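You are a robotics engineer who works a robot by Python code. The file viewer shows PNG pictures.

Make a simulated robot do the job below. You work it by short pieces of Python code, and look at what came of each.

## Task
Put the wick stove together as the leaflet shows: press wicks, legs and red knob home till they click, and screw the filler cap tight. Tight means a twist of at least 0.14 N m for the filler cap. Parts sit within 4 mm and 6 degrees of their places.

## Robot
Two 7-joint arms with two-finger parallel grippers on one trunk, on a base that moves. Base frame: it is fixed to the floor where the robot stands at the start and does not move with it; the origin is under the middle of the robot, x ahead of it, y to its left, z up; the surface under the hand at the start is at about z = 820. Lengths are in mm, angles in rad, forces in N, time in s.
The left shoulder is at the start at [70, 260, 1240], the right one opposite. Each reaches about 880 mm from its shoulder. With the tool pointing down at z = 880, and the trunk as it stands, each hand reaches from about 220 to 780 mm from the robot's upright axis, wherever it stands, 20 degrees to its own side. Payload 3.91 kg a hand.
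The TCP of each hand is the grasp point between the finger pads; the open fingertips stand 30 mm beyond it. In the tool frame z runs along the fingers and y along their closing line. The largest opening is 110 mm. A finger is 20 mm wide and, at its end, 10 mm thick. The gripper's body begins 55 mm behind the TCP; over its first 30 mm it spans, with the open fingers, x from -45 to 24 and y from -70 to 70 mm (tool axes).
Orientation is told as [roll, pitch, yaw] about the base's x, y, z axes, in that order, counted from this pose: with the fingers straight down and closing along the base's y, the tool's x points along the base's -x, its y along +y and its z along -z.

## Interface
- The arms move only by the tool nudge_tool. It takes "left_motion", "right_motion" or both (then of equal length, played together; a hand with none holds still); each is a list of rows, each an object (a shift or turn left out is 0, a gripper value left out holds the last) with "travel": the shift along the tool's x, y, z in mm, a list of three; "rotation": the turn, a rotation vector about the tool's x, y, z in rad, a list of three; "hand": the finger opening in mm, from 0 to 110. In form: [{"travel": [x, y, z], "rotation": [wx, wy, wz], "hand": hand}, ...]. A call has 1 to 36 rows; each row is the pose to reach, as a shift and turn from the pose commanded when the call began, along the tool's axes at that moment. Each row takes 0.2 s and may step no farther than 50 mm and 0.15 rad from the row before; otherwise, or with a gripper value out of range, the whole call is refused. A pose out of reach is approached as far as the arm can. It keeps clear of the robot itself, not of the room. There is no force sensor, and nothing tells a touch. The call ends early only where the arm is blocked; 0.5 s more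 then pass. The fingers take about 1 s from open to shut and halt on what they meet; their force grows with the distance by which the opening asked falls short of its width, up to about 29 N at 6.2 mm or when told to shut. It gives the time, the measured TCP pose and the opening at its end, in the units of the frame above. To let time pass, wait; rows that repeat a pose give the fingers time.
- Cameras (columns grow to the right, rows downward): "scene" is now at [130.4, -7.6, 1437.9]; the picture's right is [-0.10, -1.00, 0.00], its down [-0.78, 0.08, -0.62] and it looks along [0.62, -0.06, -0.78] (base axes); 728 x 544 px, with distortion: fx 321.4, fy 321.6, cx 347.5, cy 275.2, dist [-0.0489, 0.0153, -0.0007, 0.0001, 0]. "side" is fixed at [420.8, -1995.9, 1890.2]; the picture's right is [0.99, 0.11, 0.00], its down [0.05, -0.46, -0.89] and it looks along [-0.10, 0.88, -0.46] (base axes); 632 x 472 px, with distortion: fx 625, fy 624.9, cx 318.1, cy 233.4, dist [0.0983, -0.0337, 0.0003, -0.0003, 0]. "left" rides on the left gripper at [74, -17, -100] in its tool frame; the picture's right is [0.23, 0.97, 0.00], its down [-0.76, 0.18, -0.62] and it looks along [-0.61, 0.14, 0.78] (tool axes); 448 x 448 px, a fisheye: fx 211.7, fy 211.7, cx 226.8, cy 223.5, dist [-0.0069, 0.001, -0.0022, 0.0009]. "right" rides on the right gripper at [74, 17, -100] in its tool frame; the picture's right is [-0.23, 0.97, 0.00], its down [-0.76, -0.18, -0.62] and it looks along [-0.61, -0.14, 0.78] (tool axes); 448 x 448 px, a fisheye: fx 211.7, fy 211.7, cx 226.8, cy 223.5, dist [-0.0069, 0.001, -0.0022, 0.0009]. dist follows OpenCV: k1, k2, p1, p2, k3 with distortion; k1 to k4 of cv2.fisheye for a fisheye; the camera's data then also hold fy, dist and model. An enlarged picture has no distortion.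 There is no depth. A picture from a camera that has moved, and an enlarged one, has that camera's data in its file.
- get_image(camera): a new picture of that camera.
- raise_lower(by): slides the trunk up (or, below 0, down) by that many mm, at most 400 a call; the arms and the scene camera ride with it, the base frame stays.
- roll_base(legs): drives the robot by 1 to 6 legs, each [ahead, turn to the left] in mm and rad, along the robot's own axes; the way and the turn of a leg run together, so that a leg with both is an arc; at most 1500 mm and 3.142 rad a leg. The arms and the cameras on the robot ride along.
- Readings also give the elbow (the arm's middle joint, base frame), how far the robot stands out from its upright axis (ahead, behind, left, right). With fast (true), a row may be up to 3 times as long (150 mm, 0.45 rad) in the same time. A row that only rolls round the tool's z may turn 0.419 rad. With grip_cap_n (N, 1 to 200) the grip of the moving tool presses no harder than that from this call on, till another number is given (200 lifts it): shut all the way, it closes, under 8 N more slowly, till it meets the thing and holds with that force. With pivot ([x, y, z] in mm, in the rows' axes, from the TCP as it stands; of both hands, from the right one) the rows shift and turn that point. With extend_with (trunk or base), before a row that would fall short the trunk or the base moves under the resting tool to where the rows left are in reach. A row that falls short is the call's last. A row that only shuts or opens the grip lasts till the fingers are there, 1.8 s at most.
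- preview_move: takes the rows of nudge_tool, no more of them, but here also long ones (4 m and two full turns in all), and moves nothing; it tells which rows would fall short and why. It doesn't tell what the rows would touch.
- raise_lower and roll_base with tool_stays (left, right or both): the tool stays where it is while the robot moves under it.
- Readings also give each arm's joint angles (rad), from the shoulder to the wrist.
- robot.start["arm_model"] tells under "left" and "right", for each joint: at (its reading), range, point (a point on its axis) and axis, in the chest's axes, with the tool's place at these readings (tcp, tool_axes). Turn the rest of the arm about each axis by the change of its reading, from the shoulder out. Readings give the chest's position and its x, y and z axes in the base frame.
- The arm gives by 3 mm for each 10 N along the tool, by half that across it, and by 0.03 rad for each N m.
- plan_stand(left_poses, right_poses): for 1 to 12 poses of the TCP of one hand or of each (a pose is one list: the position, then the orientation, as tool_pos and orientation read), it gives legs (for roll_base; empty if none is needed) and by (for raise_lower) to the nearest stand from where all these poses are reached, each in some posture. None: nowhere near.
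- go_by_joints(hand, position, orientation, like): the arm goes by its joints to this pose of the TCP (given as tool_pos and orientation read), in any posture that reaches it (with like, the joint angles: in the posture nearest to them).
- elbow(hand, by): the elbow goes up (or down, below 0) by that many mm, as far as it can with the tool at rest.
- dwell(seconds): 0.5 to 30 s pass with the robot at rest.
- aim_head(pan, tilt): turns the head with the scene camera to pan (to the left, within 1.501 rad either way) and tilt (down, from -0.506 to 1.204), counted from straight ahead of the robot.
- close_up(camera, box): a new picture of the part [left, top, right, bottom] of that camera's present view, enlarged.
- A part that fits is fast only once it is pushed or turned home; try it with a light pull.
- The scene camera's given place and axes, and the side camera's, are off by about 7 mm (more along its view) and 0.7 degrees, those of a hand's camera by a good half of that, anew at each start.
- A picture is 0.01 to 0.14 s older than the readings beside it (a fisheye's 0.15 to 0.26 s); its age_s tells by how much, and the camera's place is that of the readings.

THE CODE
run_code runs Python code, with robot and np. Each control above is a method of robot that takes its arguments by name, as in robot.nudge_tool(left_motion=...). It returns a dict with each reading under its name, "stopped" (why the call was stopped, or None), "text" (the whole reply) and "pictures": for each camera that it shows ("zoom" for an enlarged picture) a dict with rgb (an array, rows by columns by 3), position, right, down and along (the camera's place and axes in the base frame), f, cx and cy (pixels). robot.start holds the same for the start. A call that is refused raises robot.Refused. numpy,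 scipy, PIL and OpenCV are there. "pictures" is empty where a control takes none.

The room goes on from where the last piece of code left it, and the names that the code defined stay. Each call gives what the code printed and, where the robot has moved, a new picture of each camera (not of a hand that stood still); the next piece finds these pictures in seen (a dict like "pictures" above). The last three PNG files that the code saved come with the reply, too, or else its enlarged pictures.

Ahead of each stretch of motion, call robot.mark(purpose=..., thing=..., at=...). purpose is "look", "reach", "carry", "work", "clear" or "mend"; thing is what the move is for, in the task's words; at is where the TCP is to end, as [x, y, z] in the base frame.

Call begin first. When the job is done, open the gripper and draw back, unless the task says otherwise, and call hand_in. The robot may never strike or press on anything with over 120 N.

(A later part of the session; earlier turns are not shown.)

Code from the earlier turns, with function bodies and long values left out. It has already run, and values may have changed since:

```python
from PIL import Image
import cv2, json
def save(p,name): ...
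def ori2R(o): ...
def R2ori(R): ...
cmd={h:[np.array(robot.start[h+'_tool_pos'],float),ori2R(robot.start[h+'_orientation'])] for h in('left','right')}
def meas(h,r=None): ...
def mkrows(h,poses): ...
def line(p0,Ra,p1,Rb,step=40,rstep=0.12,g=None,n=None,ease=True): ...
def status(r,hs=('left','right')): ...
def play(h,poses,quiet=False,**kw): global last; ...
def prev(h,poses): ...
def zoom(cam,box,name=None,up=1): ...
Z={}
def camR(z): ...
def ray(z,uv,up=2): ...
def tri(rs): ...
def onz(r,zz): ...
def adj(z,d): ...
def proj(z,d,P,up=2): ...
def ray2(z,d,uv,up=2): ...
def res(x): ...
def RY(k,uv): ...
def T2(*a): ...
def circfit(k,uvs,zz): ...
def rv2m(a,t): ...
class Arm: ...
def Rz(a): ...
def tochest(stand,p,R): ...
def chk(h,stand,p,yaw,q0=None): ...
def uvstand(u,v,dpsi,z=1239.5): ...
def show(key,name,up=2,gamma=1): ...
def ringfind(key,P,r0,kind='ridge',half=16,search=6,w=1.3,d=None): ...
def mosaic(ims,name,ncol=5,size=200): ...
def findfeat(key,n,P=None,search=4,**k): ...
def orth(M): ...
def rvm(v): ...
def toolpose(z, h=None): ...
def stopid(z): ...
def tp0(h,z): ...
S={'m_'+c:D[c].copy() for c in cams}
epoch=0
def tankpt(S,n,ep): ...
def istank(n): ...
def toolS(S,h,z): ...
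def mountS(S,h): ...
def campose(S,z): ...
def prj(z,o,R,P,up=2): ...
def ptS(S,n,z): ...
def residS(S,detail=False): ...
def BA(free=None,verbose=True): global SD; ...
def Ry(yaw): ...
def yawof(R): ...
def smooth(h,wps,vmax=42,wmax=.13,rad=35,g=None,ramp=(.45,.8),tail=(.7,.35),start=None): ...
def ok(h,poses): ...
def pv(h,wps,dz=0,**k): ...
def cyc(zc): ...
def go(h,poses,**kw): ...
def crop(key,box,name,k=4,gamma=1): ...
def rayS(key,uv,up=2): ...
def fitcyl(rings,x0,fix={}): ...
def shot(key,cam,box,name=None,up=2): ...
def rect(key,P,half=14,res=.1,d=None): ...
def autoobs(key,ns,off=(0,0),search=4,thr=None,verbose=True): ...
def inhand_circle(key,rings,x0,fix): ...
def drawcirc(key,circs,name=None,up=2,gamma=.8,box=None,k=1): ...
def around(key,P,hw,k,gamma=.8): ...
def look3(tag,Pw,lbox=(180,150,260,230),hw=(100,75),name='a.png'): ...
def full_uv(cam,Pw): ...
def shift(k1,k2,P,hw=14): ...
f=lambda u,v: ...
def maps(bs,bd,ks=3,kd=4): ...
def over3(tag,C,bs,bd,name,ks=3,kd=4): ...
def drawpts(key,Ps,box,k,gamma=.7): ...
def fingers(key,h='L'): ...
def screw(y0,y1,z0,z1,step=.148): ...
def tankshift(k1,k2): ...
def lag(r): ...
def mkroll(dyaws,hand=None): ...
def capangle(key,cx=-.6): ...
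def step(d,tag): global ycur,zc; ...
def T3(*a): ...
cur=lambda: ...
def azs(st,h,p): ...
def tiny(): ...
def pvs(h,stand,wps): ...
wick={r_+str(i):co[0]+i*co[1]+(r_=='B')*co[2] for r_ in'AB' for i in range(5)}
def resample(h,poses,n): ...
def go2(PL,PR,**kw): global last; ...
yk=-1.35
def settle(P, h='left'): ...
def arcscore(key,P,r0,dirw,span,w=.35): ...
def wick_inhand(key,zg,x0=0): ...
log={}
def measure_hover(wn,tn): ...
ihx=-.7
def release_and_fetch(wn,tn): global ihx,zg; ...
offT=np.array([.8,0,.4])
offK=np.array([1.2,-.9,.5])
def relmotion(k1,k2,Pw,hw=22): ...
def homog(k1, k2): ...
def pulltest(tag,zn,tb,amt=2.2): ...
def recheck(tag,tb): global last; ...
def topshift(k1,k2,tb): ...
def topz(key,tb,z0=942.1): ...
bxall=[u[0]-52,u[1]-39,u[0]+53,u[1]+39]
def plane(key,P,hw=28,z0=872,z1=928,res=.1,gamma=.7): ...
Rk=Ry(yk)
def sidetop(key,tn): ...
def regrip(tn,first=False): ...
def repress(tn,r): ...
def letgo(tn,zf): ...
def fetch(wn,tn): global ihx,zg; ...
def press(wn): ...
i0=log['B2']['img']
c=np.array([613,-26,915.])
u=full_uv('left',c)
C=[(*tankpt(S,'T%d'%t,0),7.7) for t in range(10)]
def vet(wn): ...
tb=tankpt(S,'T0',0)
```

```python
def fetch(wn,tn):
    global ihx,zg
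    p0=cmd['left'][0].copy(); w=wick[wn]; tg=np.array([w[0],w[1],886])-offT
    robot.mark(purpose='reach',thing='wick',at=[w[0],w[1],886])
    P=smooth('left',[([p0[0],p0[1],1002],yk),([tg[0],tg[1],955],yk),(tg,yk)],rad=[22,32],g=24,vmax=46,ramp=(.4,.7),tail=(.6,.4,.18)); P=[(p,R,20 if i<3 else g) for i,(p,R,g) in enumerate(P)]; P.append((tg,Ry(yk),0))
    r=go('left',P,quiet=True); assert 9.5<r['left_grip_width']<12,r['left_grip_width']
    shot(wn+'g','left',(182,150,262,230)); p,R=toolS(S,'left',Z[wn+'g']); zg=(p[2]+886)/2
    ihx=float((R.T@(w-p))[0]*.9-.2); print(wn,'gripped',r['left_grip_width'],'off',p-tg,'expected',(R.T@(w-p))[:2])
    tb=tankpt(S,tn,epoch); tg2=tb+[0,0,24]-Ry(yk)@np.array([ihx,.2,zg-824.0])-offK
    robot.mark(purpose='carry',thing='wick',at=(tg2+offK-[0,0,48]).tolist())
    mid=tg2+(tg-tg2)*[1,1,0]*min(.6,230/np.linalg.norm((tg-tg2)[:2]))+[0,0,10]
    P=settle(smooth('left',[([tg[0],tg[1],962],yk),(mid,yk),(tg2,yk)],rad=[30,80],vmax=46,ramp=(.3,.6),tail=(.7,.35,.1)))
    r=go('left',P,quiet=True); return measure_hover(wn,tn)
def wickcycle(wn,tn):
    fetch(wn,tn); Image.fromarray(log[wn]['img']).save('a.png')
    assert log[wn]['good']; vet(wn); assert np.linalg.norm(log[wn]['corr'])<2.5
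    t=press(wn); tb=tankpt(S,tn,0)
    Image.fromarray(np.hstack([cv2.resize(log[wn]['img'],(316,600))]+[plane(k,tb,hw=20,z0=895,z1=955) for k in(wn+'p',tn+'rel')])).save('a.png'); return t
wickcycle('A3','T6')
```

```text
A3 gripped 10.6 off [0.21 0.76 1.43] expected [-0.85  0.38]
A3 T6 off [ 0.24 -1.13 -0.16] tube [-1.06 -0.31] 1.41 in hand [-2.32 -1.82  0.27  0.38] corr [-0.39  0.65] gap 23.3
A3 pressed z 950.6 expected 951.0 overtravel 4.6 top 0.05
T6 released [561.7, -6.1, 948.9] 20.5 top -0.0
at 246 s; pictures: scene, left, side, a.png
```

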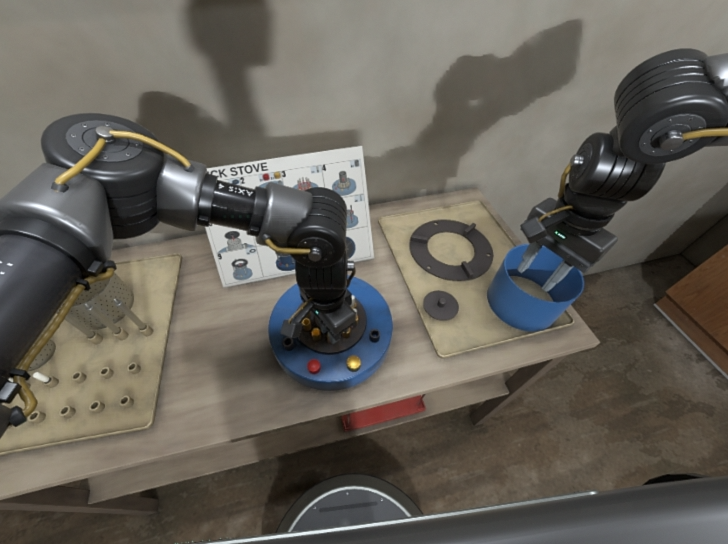

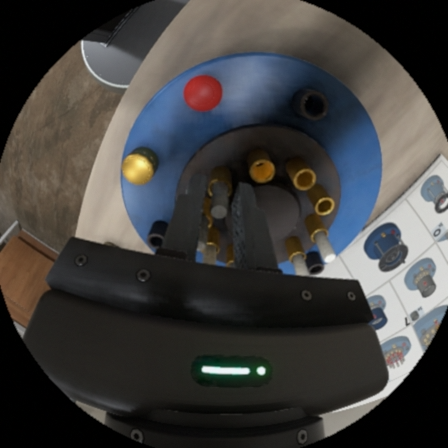

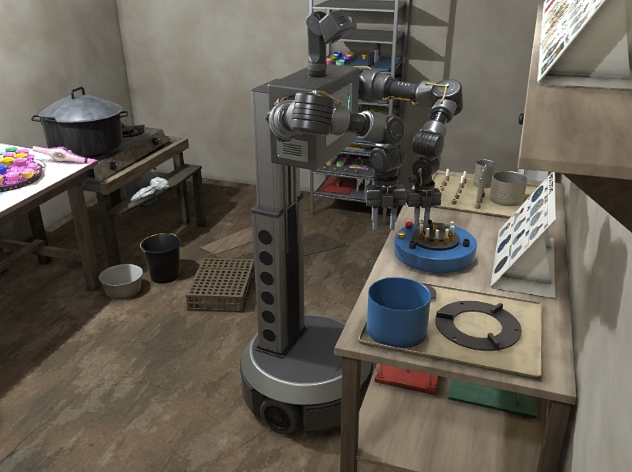

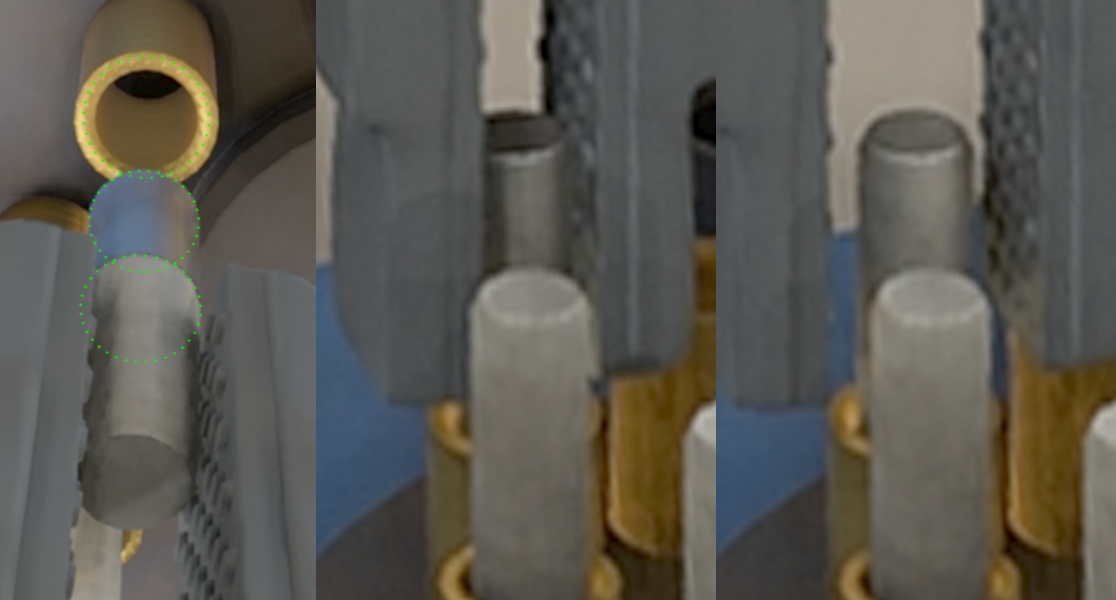

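```python
wickcycle('B3','T9')
```

```text
B3 gripped 10.6 off [ 0.16 -0.72  1.03] expected [0.6  0.73]
B3 T9 off [ 1.54  0.13 -0.03] tube [0.38 0.98] 1.3 in hand [-0.76 -0.36  0.46  0.44] corr [-0.18  0.49] gap 23.5
B3 pressed z 949.6 expected 950.8 overtravel 3.8 top -0.45
T9 released [645.9, 17.3, 948.6] 20.6 top -0.4
at 258 s; pictures: scene, left, side, a.png
```

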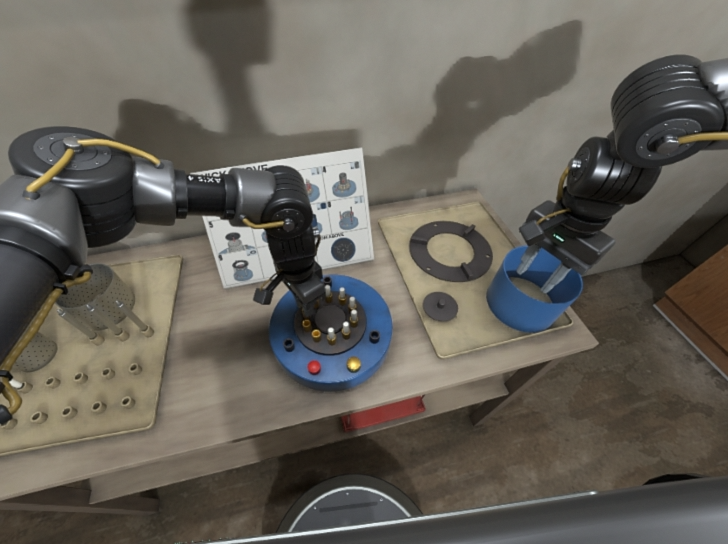

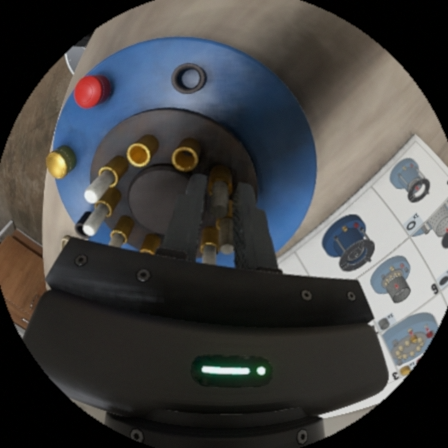

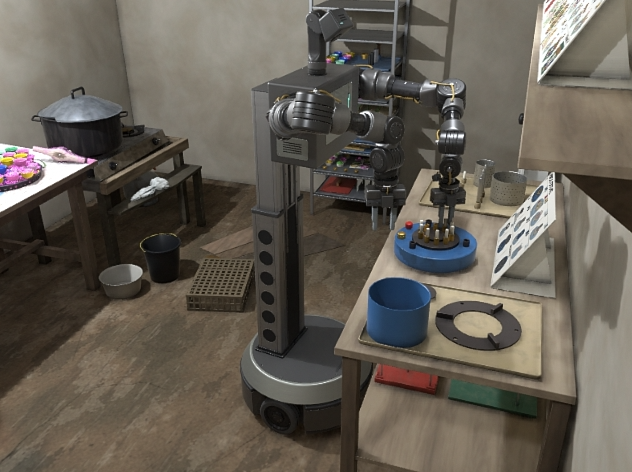

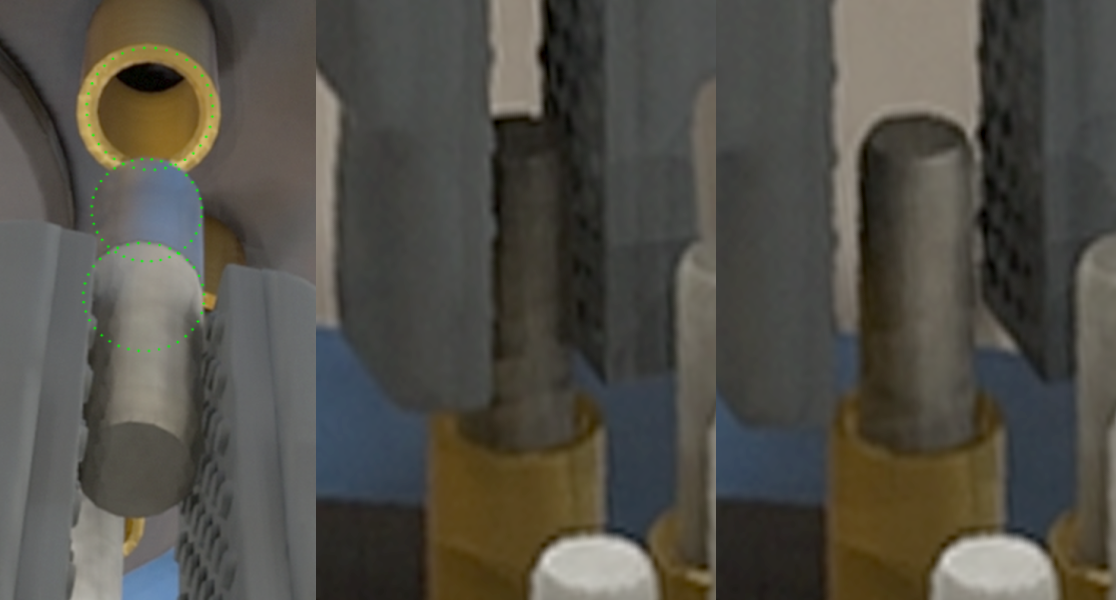

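```python
wickcycle('A4','T7')
```

```text
A4 gripped 10.4 off [-1.01 -0.52  1.73] expected [0.13 1.85]
A4 T7 off [ 1.48 -0.05  0.83] tube [-0.67 -1.39] 0.94 in hand [-1.24 -0.99  0.38  0.42] corr [-1.13 -1.48] gap 24.3
A4 pressed z 950.9 expected 951.2 overtravel 4.7 top -0.05
T7 released [580.1, 18.6, 949.7] 20.6 top -0.1
at 270 s; pictures: scene, left, side, a.png
```

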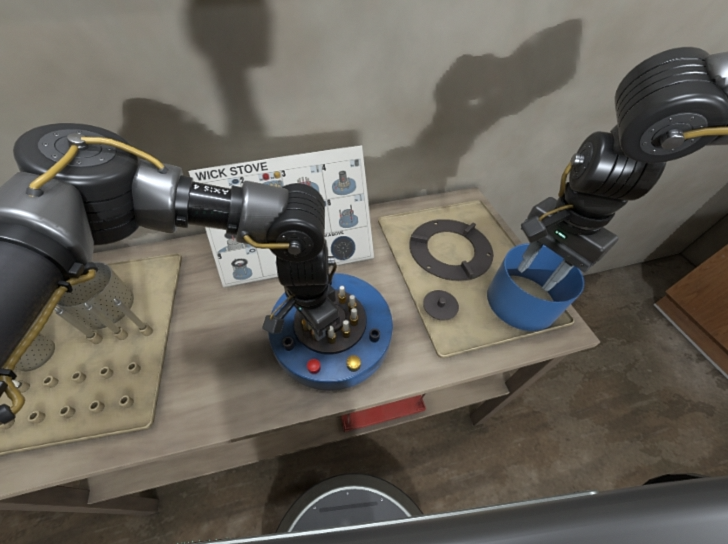

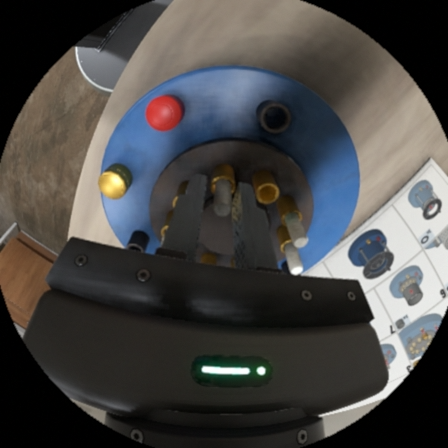

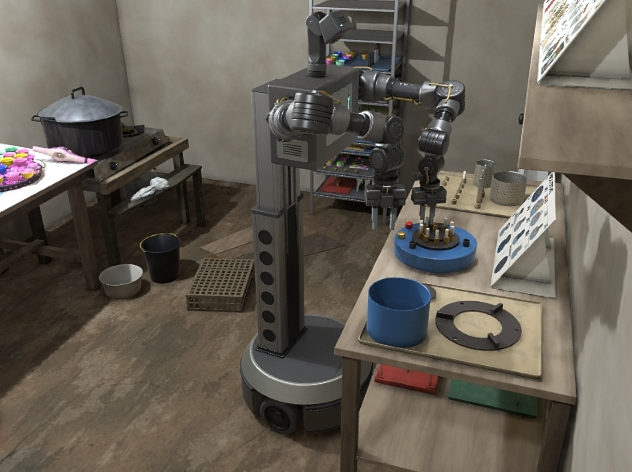

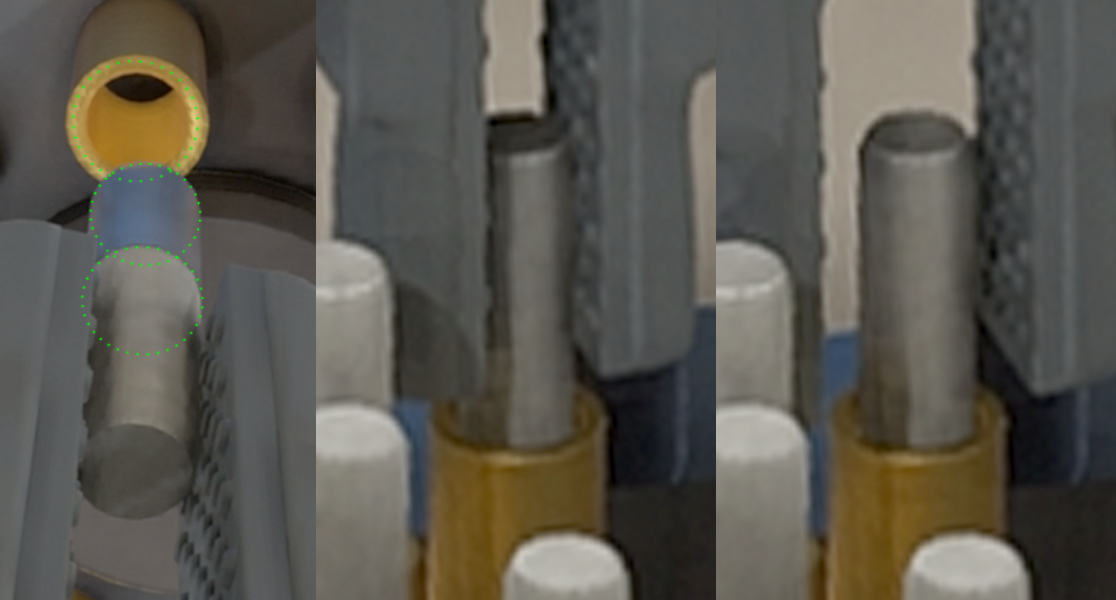

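```python
wickcycle('B4','T8')
```

```text
B4 gripped 10.5 off [-0.89  0.98  1.3 ] expected [-1.32  1.42]
B4 T8 off [ 1.08  0.54 -1.29] tube [-0.04  1.13] 1.22 in hand [-1.69 -1.39  0.33  0.42] corr [ 0.05 -0.42] gap 22.2
B4 pressed z 951.1 expected 950.9 overtravel 5.2 top -0.2
T8 released [612.7, 32.3, 951.3] 20.6 top -0.25
at 282 s; pictures: scene, left, side, a.png
```

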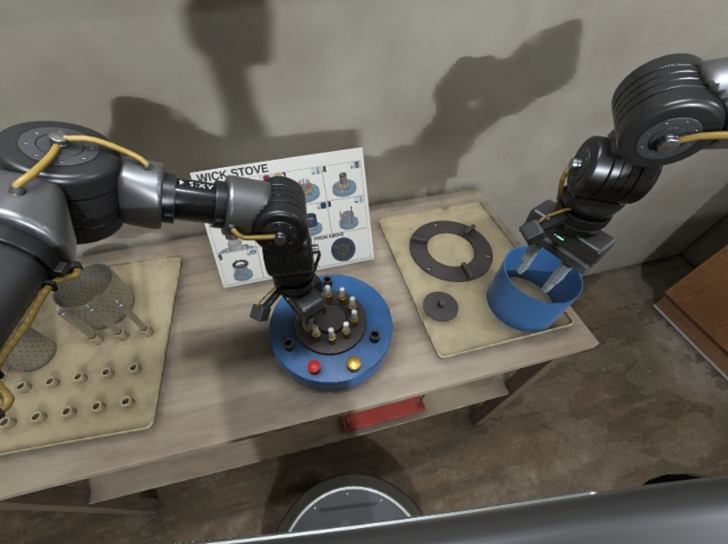

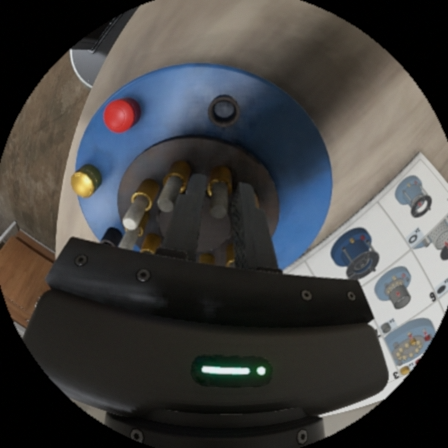

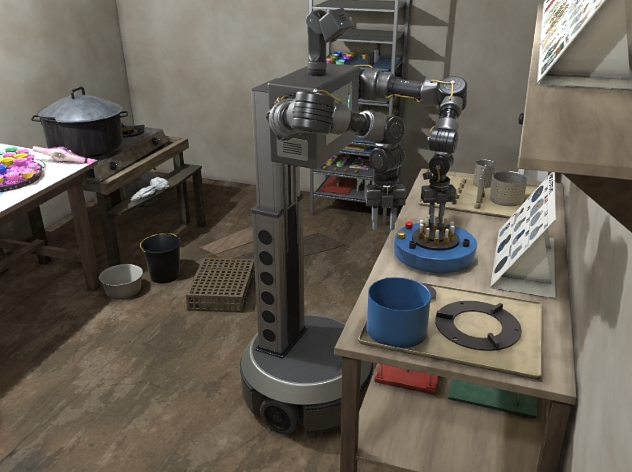

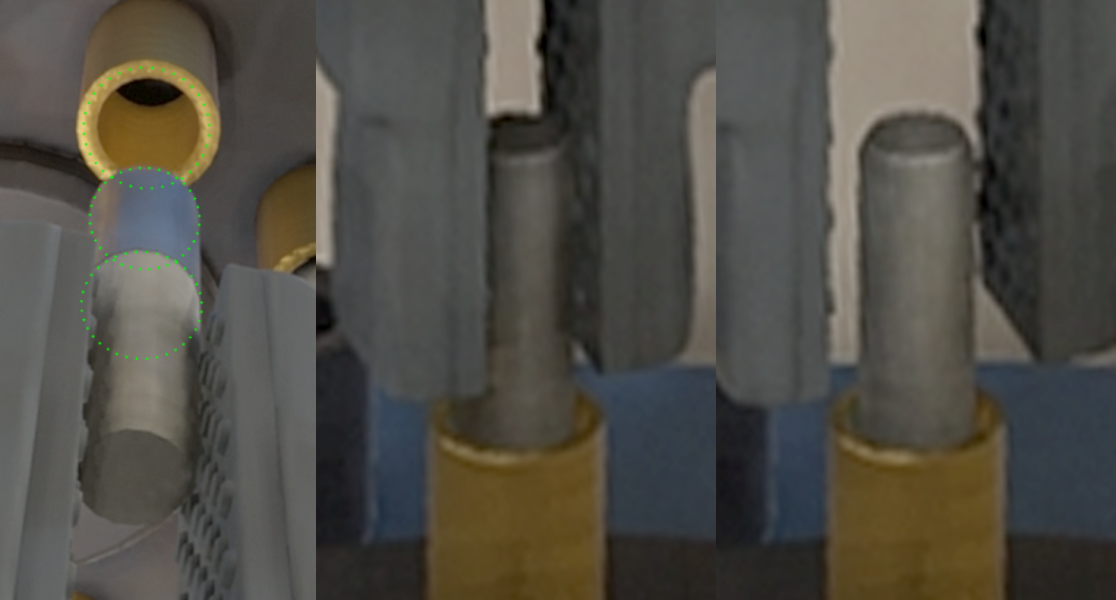

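```python
ci=np.array([859.6,632.3,924.6])
p0=cmd['left'][0].copy(); tg=np.array([ci[0],ci[1],920])-np.array([-.8,.3,1.2])
Pin=smooth('left',[([p0[0],p0[1],1022],yk),([tg[0],tg[1],1022],yk),(tg,yk)],rad=[26,45],vmax=46,ramp=(.4,.7),tail=(.6,.4,.18))
Pin=[(p,R,20 if i<3 else min(108,20+(i-2)*14)) for i,(p,R,g) in enumerate(Pin)]
print(np.round([np.r_[p,g] for p,R,g in Pin]))
print(robot.preview_move(left_motion=mkrows('left',Pin))['text'][:600])
show('leaf','a.png',2,.9)
u=full_uv('side',np.array([880,560,890.])); shot('isl_sd','side',[u[0]-52,u[1]-39,u[0]+53,u[1]+39]); drawcirc('isl_sd',[(*ci,41.5),(934.5,474.2,925,67.1)],'b.png')
```

```text
[[ 613.   30.  968.   20.]
 [ 613.   30.  998.   20.]
 [ 624.   57. 1022.   20.]
 [ 641.   98. 1022.   34.]
 [ 657.  138. 1022.   48.]
 [ 674.  179. 1022.   62.]
 [ 691.  219. 1022.   76.]
 [ 707.  259. 1022.   90.]
 [ 724.  300. 1022.  104.]
 [ 740.  340. 1022.  108.]
 [ 757.  381. 1022.  108.]
 [ 774.  421. 1022.  108.]
 [ 790.  462. 1022.  108.]
 [ 807.  502. 1022.  108.]
 [ 824.  543. 1022.  108.]
 [ 840.  583. 1022.  108.]
 [ 856.  621. 1011.  108.]
 [ 860.  632.  970.  108.]
 [ 860.  632.  944.  108.]
 [ 860.  632.  927.  108.]
 [ 860.  632.  919.  108.]]
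every row is in reach
at 282 s; pictures: scene, side, a.png, b.png
```

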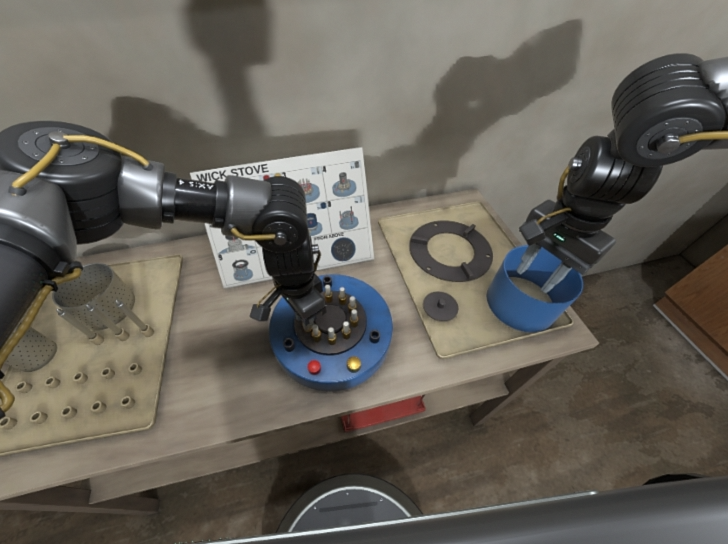

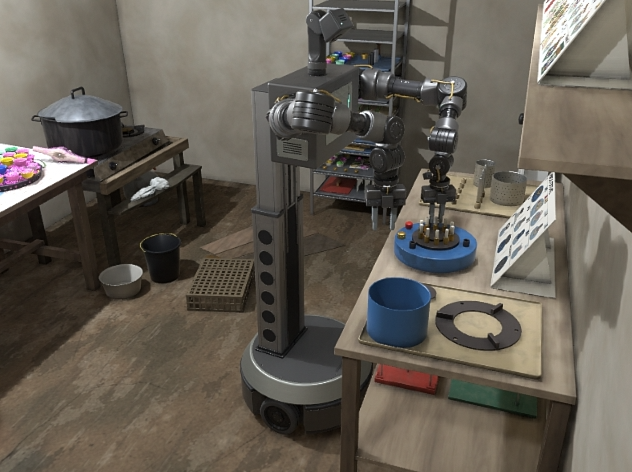

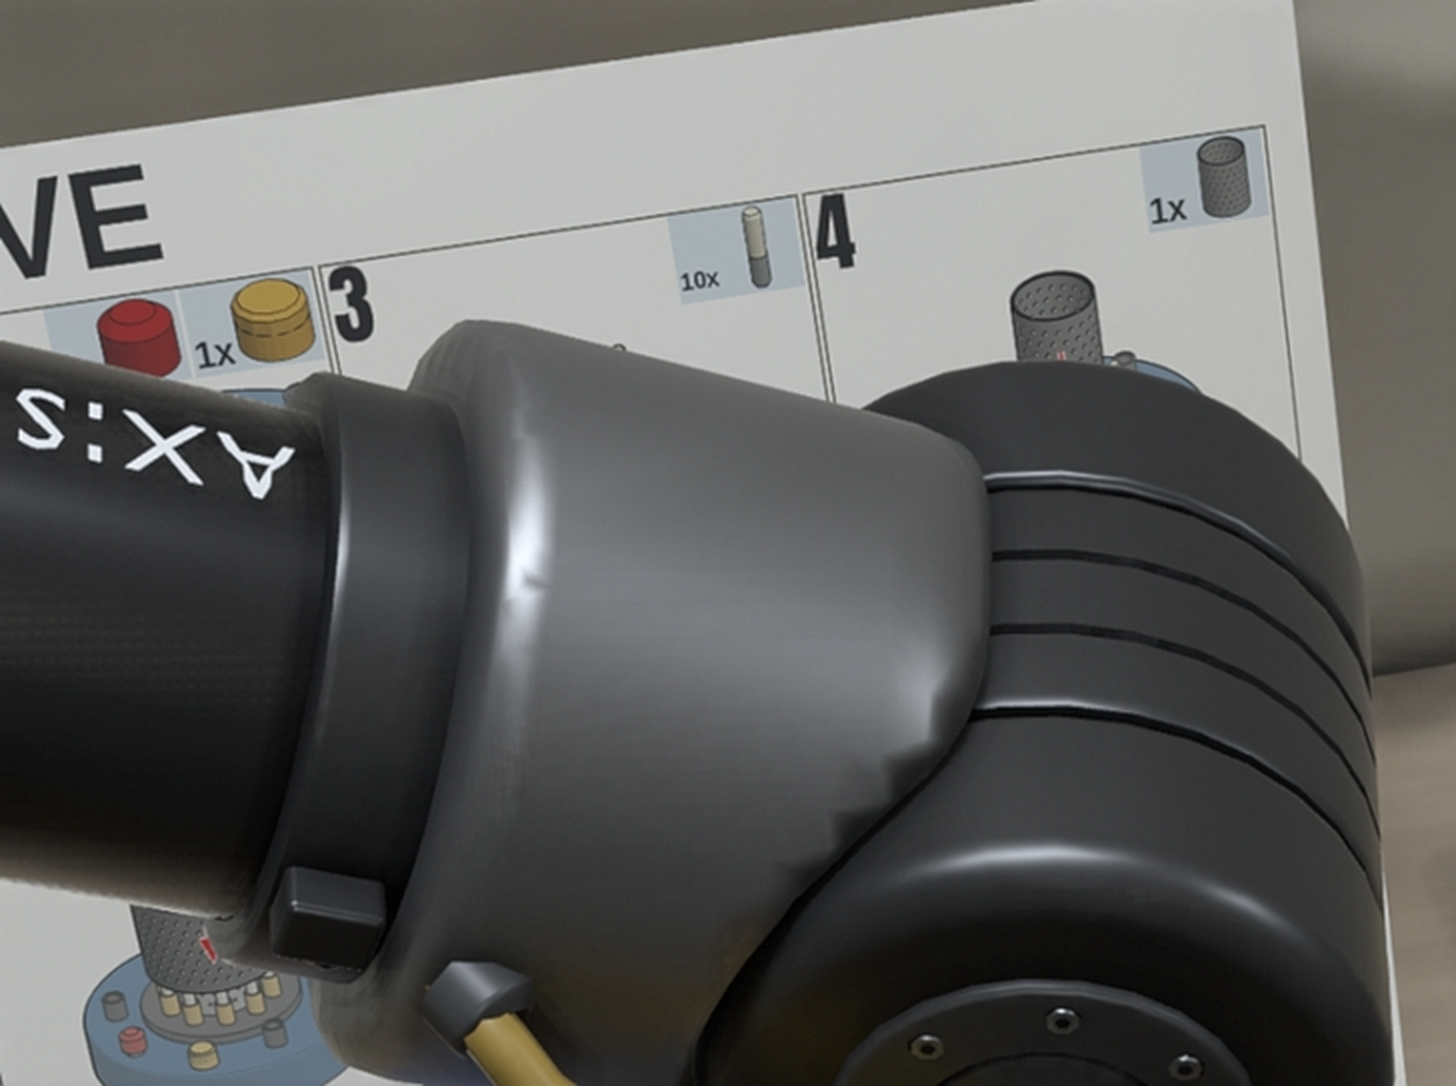

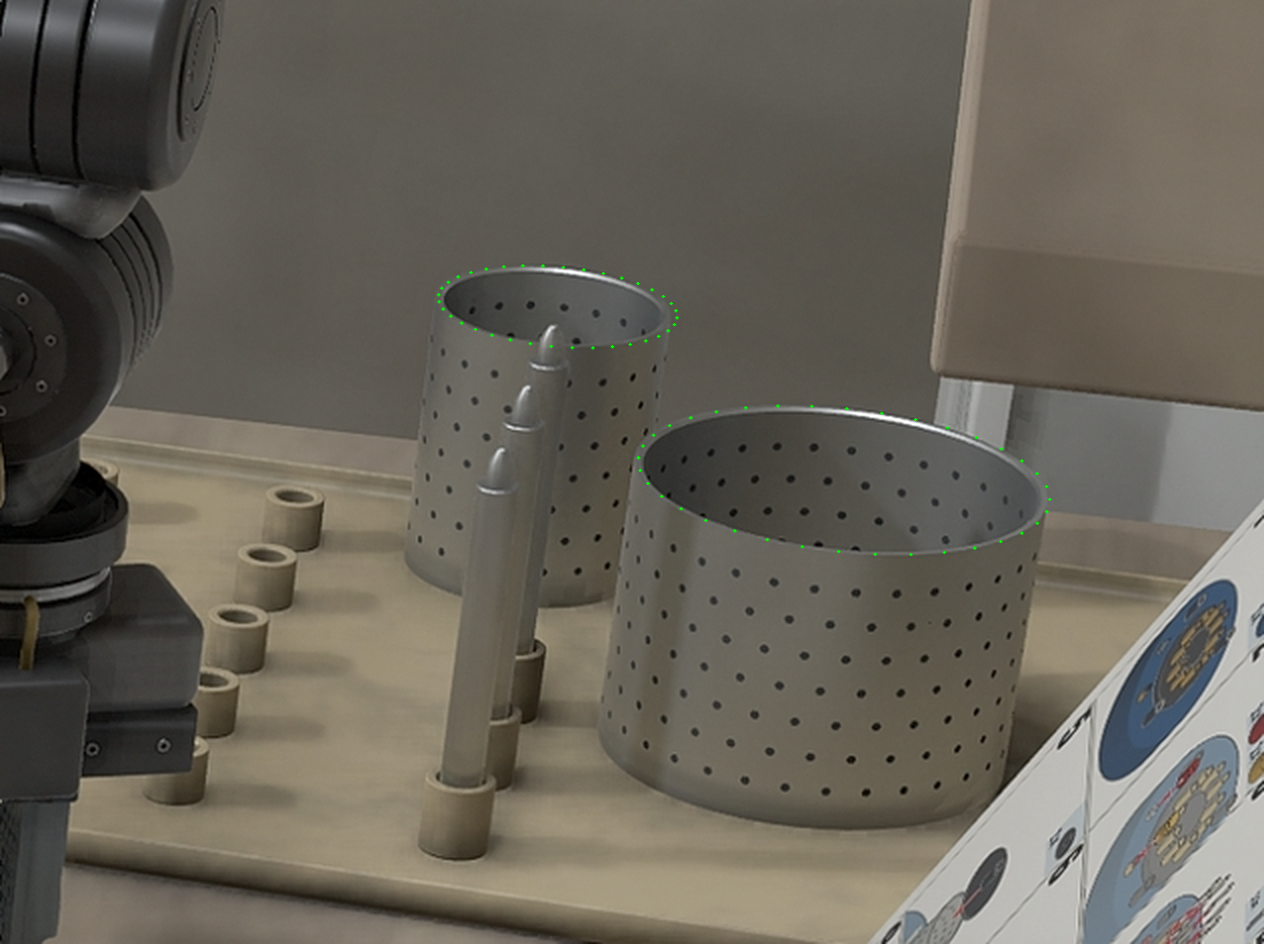

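```python
robot.mark(purpose='reach',thing='inner sleeve',at=[ci[0],ci[1],920])
r=go('left',settle(Pin))
shot('p0sd','side',bxall); c=np.array([613,-26,915.])
u=full_uv('scene',c); shot('p0s','scene',[u[0]-60,u[1]-45,u[0]+61,u[1]+45])
print([topz('p0sd',tankpt(S,'T%d'%t,0)) for t in range(10)])
ims=[plane('p0sd',tankpt(S,'T%d'%t,0),hw=9,z0=905,z1=952) for t in range(10)]
im=np.hstack(ims); im[55,::6]=(0,255,0); Image.fromarray(im).save('a.png')
show('p0s','b.png',2,.8)
shot('is0','left',(120,100,330,310)); drawcirc('is0',[(*ci,41.5),(*ci,39),(ci[0],ci[1],824.3,39)],'c.png')
```

```text
left pos [858.6, 633.9, 920.1] ori [-0.001, -0.005, -1.35] grip 108.0 cmd [860.4 632.  918.8] [ 0.    0.   -1.35] q [1.368, 0.766, -2.48, 0.346, -0.852, 0.866, 0.557] elb [630.7, 506.5, 1235.5]
clock 286.7 stopped None chest [136.1, 142.1, 1317.5]
[3.9, 3.95, 4.1, 4.25, 4.4, 4.3, 4.3, 4.1, 4.0, 3.85]
at 287 s; pictures: scene, left, side, a.png, b.png, c.png
```

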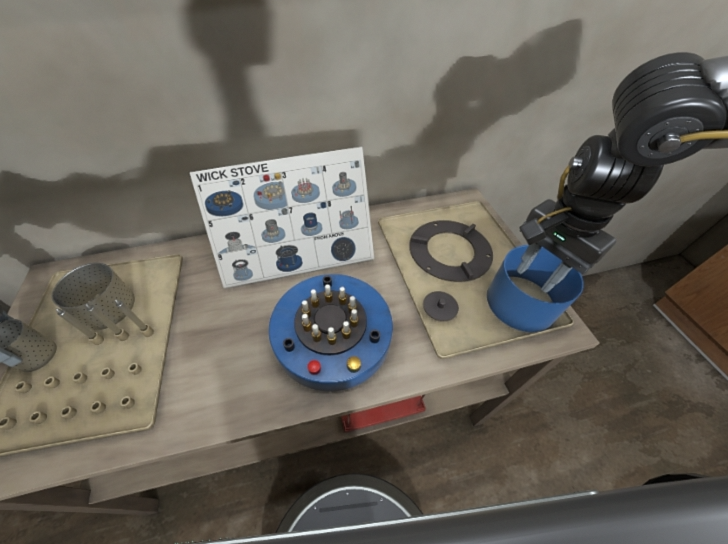

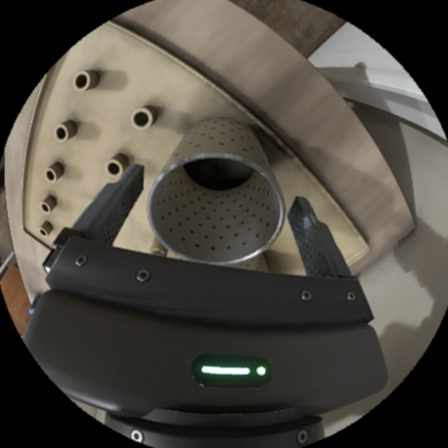

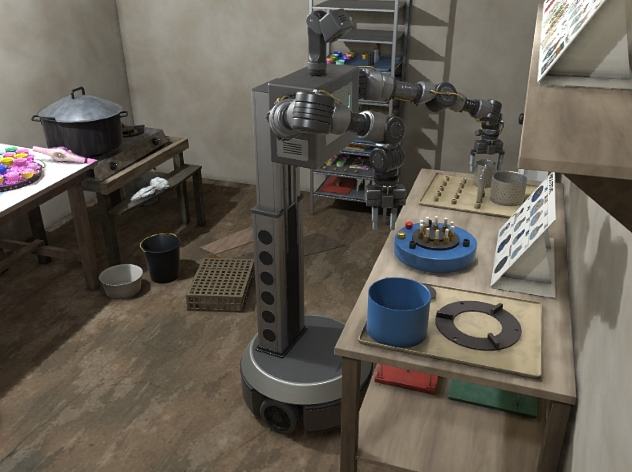

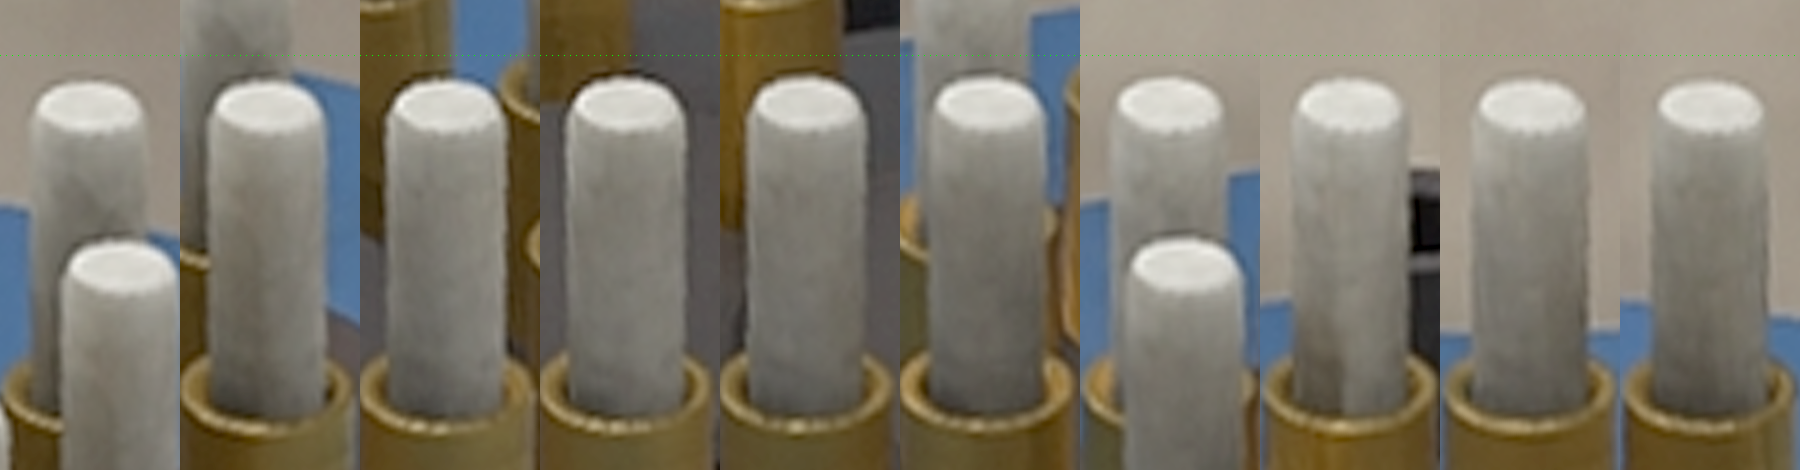

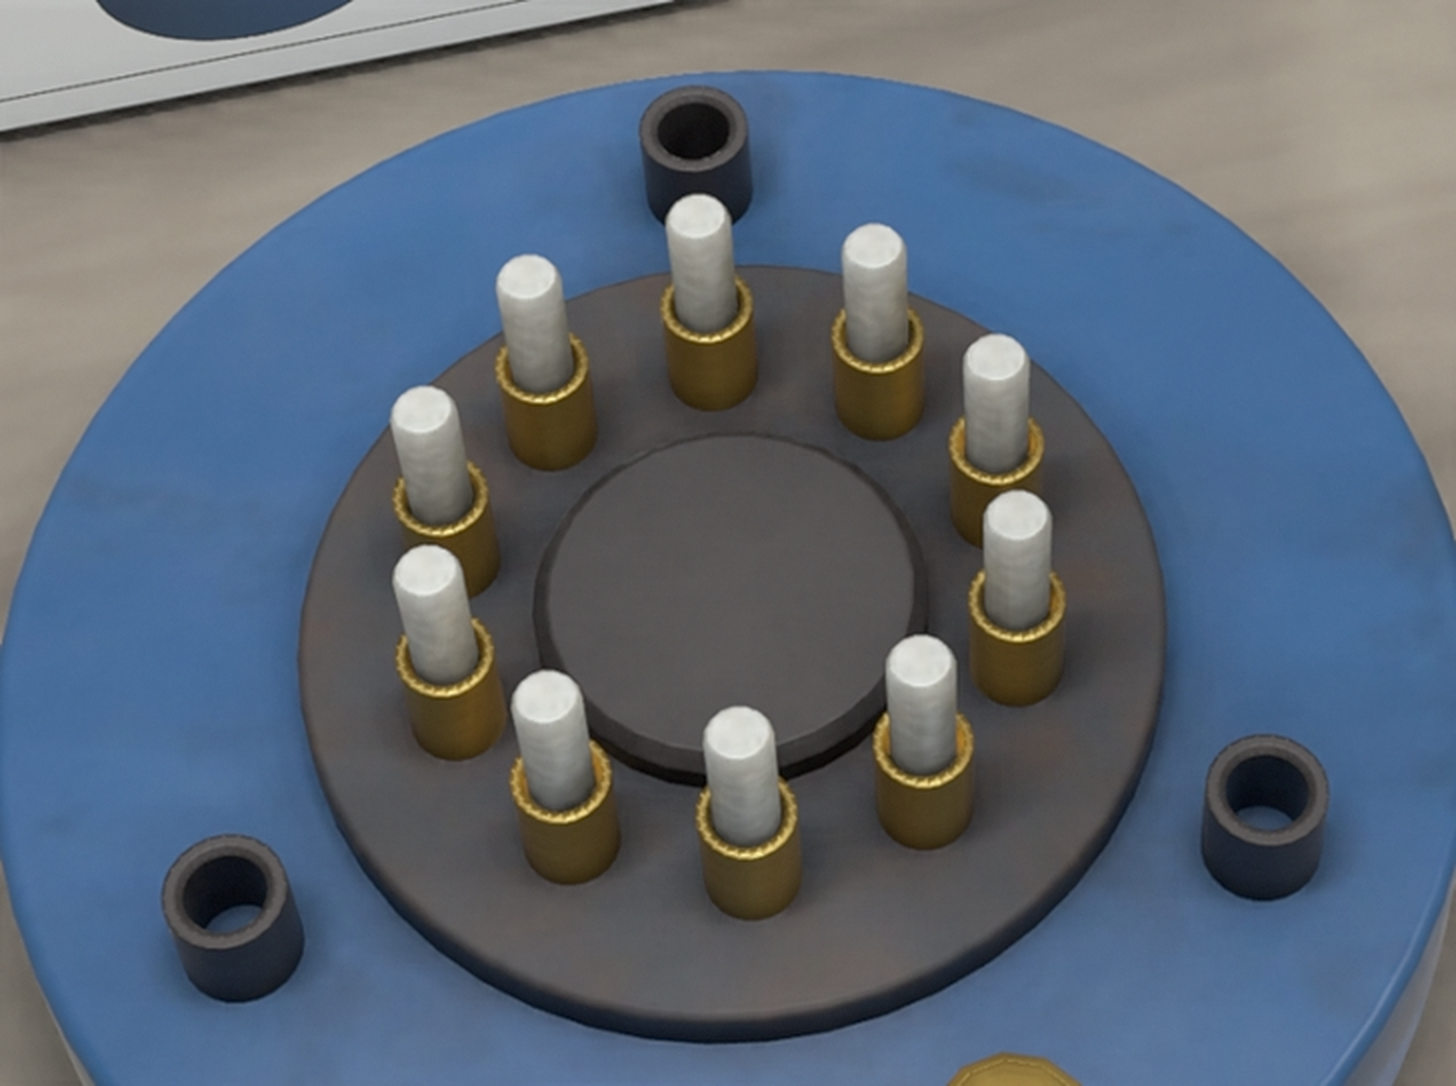

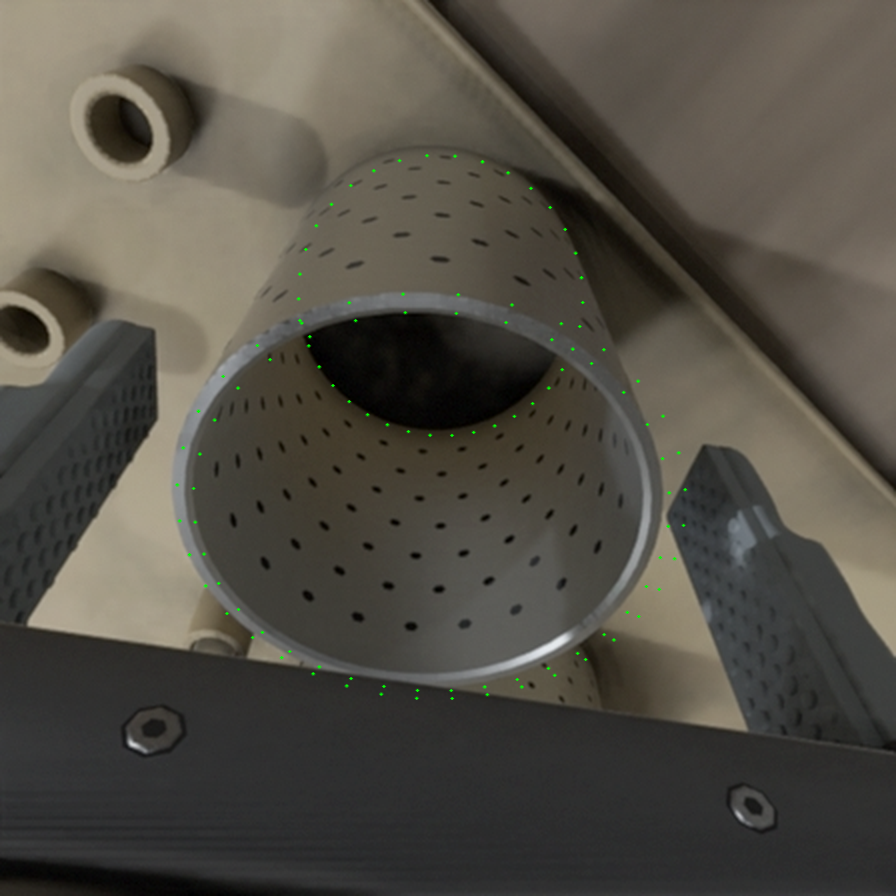

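```python
from scipy.optimize import minimize
def rimscore(key,x,y,z,rs,dirw=np.array([1.,0,0]),span=174,w=.7):
    return sum(arcscore(key,np.array([[x,y,z]]),r,dirw,span,w)[0]+arcscore(key,np.array([[x,y,z]]),r,dirw,span-5.8*span/174,w)[0] for r in rs)/2
def rimfind(key,c0,rs,search=5,dirw=np.array([1.,0,0]),span=174,w=.8,step=.4):
    g=np.arange(-search,search+.01,step); X,Y=np.meshgrid(g,g); P=np.stack([X.ravel(),Y.ravel(),0*X.ravel()],1)+c0
    sc=sum(arcscore(key,P,r,dirw,span,w)+arcscore(key,P,r,dirw,span*.967,w) for r in rs); b=P[sc.argmax()]
    s=minimize(lambda v:-rimscore(key,v[0],v[1],c0[2],rs,dirw,span,w),b[:2],method='Nelder-Mead',options=dict(xatol=.02,fatol=1e-4,initial_simplex=b[:2]+np.array([[0,0],[.3,0],[0,.3]])))
    return np.r_[s.x,c0[2]],-s.fun/len(rs)
out=[(172,490),(210,372),(300,315),(420,294),(540,318),(630,392),(663,490),(620,615),(540,665),(430,684),(300,655),(205,585)]
inn=[(186,490),(300,337),(420,312),(540,339),(642,490),(430,671)]
bot=[(350,403),(440,429),(520,398)]
d=fitcyl([('zt','ro','is0',out),('zt','ri','is0',inn),('zb','ri','is0',bot)],dict(x=858,y=632,zt=924.6,ro=41,ri=38.5,zb=826),dict(zt=924.6)); print(d)
c,sc=rimfind('is0',np.array([d['x'],d['y'],924.6]),[d['ro'],d['ri']],2); print(c,sc)
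p,R=toolS(S,'left',Z['is0']); print('in tool',R.T@(c-p))
drawcirc('is0',[(*c,d['ro']),(*c,d['ri']),(c[0],c[1],824.3,d['ro'])],'a.png')
```

```text
{'x': 856.73, 'y': 633.37, 'ro': 39.76, 'ri': 36.76, 'zb': 828.5, 'rms': 0.5}
[856.42 633.51 924.6 ] 0.32263830304145813
in tool [ 1.35 -2.63 -4.67]
at 287 s; pictures: a.png
```

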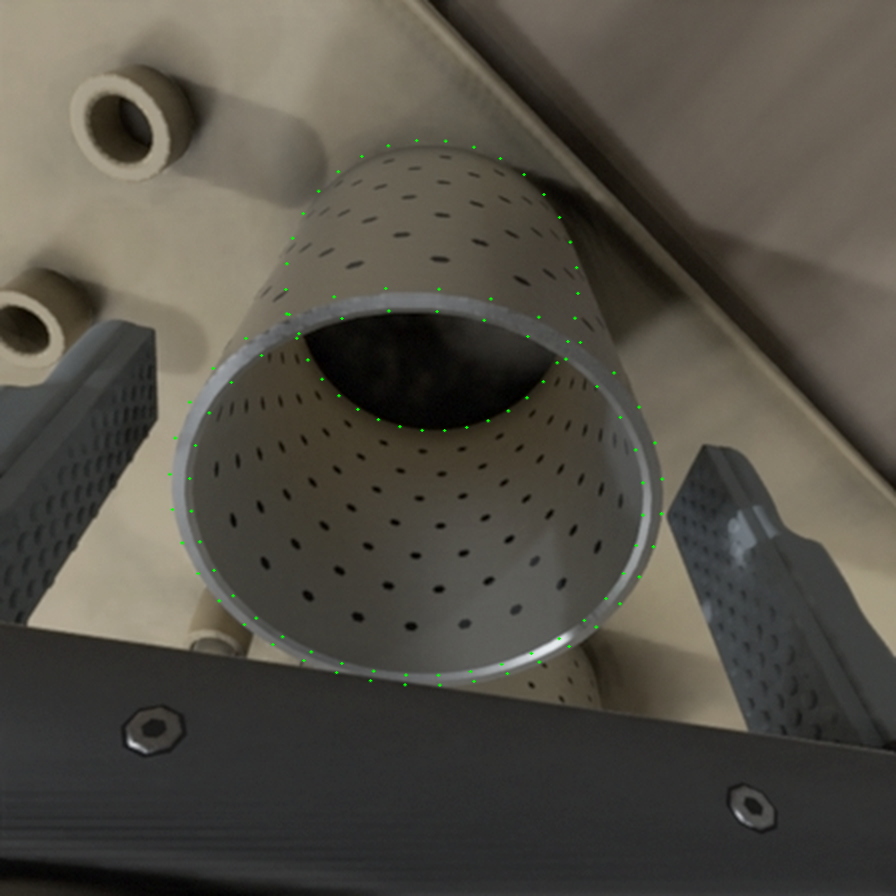

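```python
p0=cmd['left'][0].copy(); q=p0+Rk@np.array([0,-1.8,0])
r=play('left',[(q,Rk,96),(q,Rk,0)])
shot('is1','left',(120,100,330,310)); p,R=toolS(S,'left',Z['is1'])
best=[]
for z in (923,924,925,926,927):
  for ro in (40,40.5,41,41.5):
    c,sc=rimfind('is1',np.array([p[0],p[1],z]),[ro,ro-3],3,step=.6); best.append((round(sc,3),z,ro,np.round(R.T@(c-p),2).tolist()))
for b in sorted(best)[::-1][:6]: print(b)
_,z,ro,t=sorted(best)[-1]; c=p+R@np.array(t)
drawcirc('is1',[(*c,ro),(*c,ro-3),(c[0],c[1],824.3,ro)],'a.png')
```

```text
left pos [858.1, 633.2, 920.7] ori [0.002, 0.002, -1.35] grip 81.7 cmd [858.6 631.6 918.8] [ 0.    0.   -1.35] q [1.374, 0.773, -2.456, 0.36, -0.876, 0.836, 0.536] elb [629.4, 510.0, 1240.0]
clock 287.9 stopped None chest [135.7, 142.2, 1317.5]
(np.float64(0.302), 927, 40, [-0.21, -0.69, -7.15])
(np.float64(0.299), 926, 40.5, [-1.14, -0.32, -6.15])
(np.float64(0.298), 925, 41, [-2.03, -0.16, -5.15])
(np.float64(0.295), 924, 41.5, [-2.9, -0.0, -4.15])
(np.float64(0.29), 923, 41.5, [-3.2, 0.04, -3.15])
(np.float64(0.288), 924, 41, [-2.26, -0.14, -4.15])
at 288 s; pictures: scene, left, side, a.png
```

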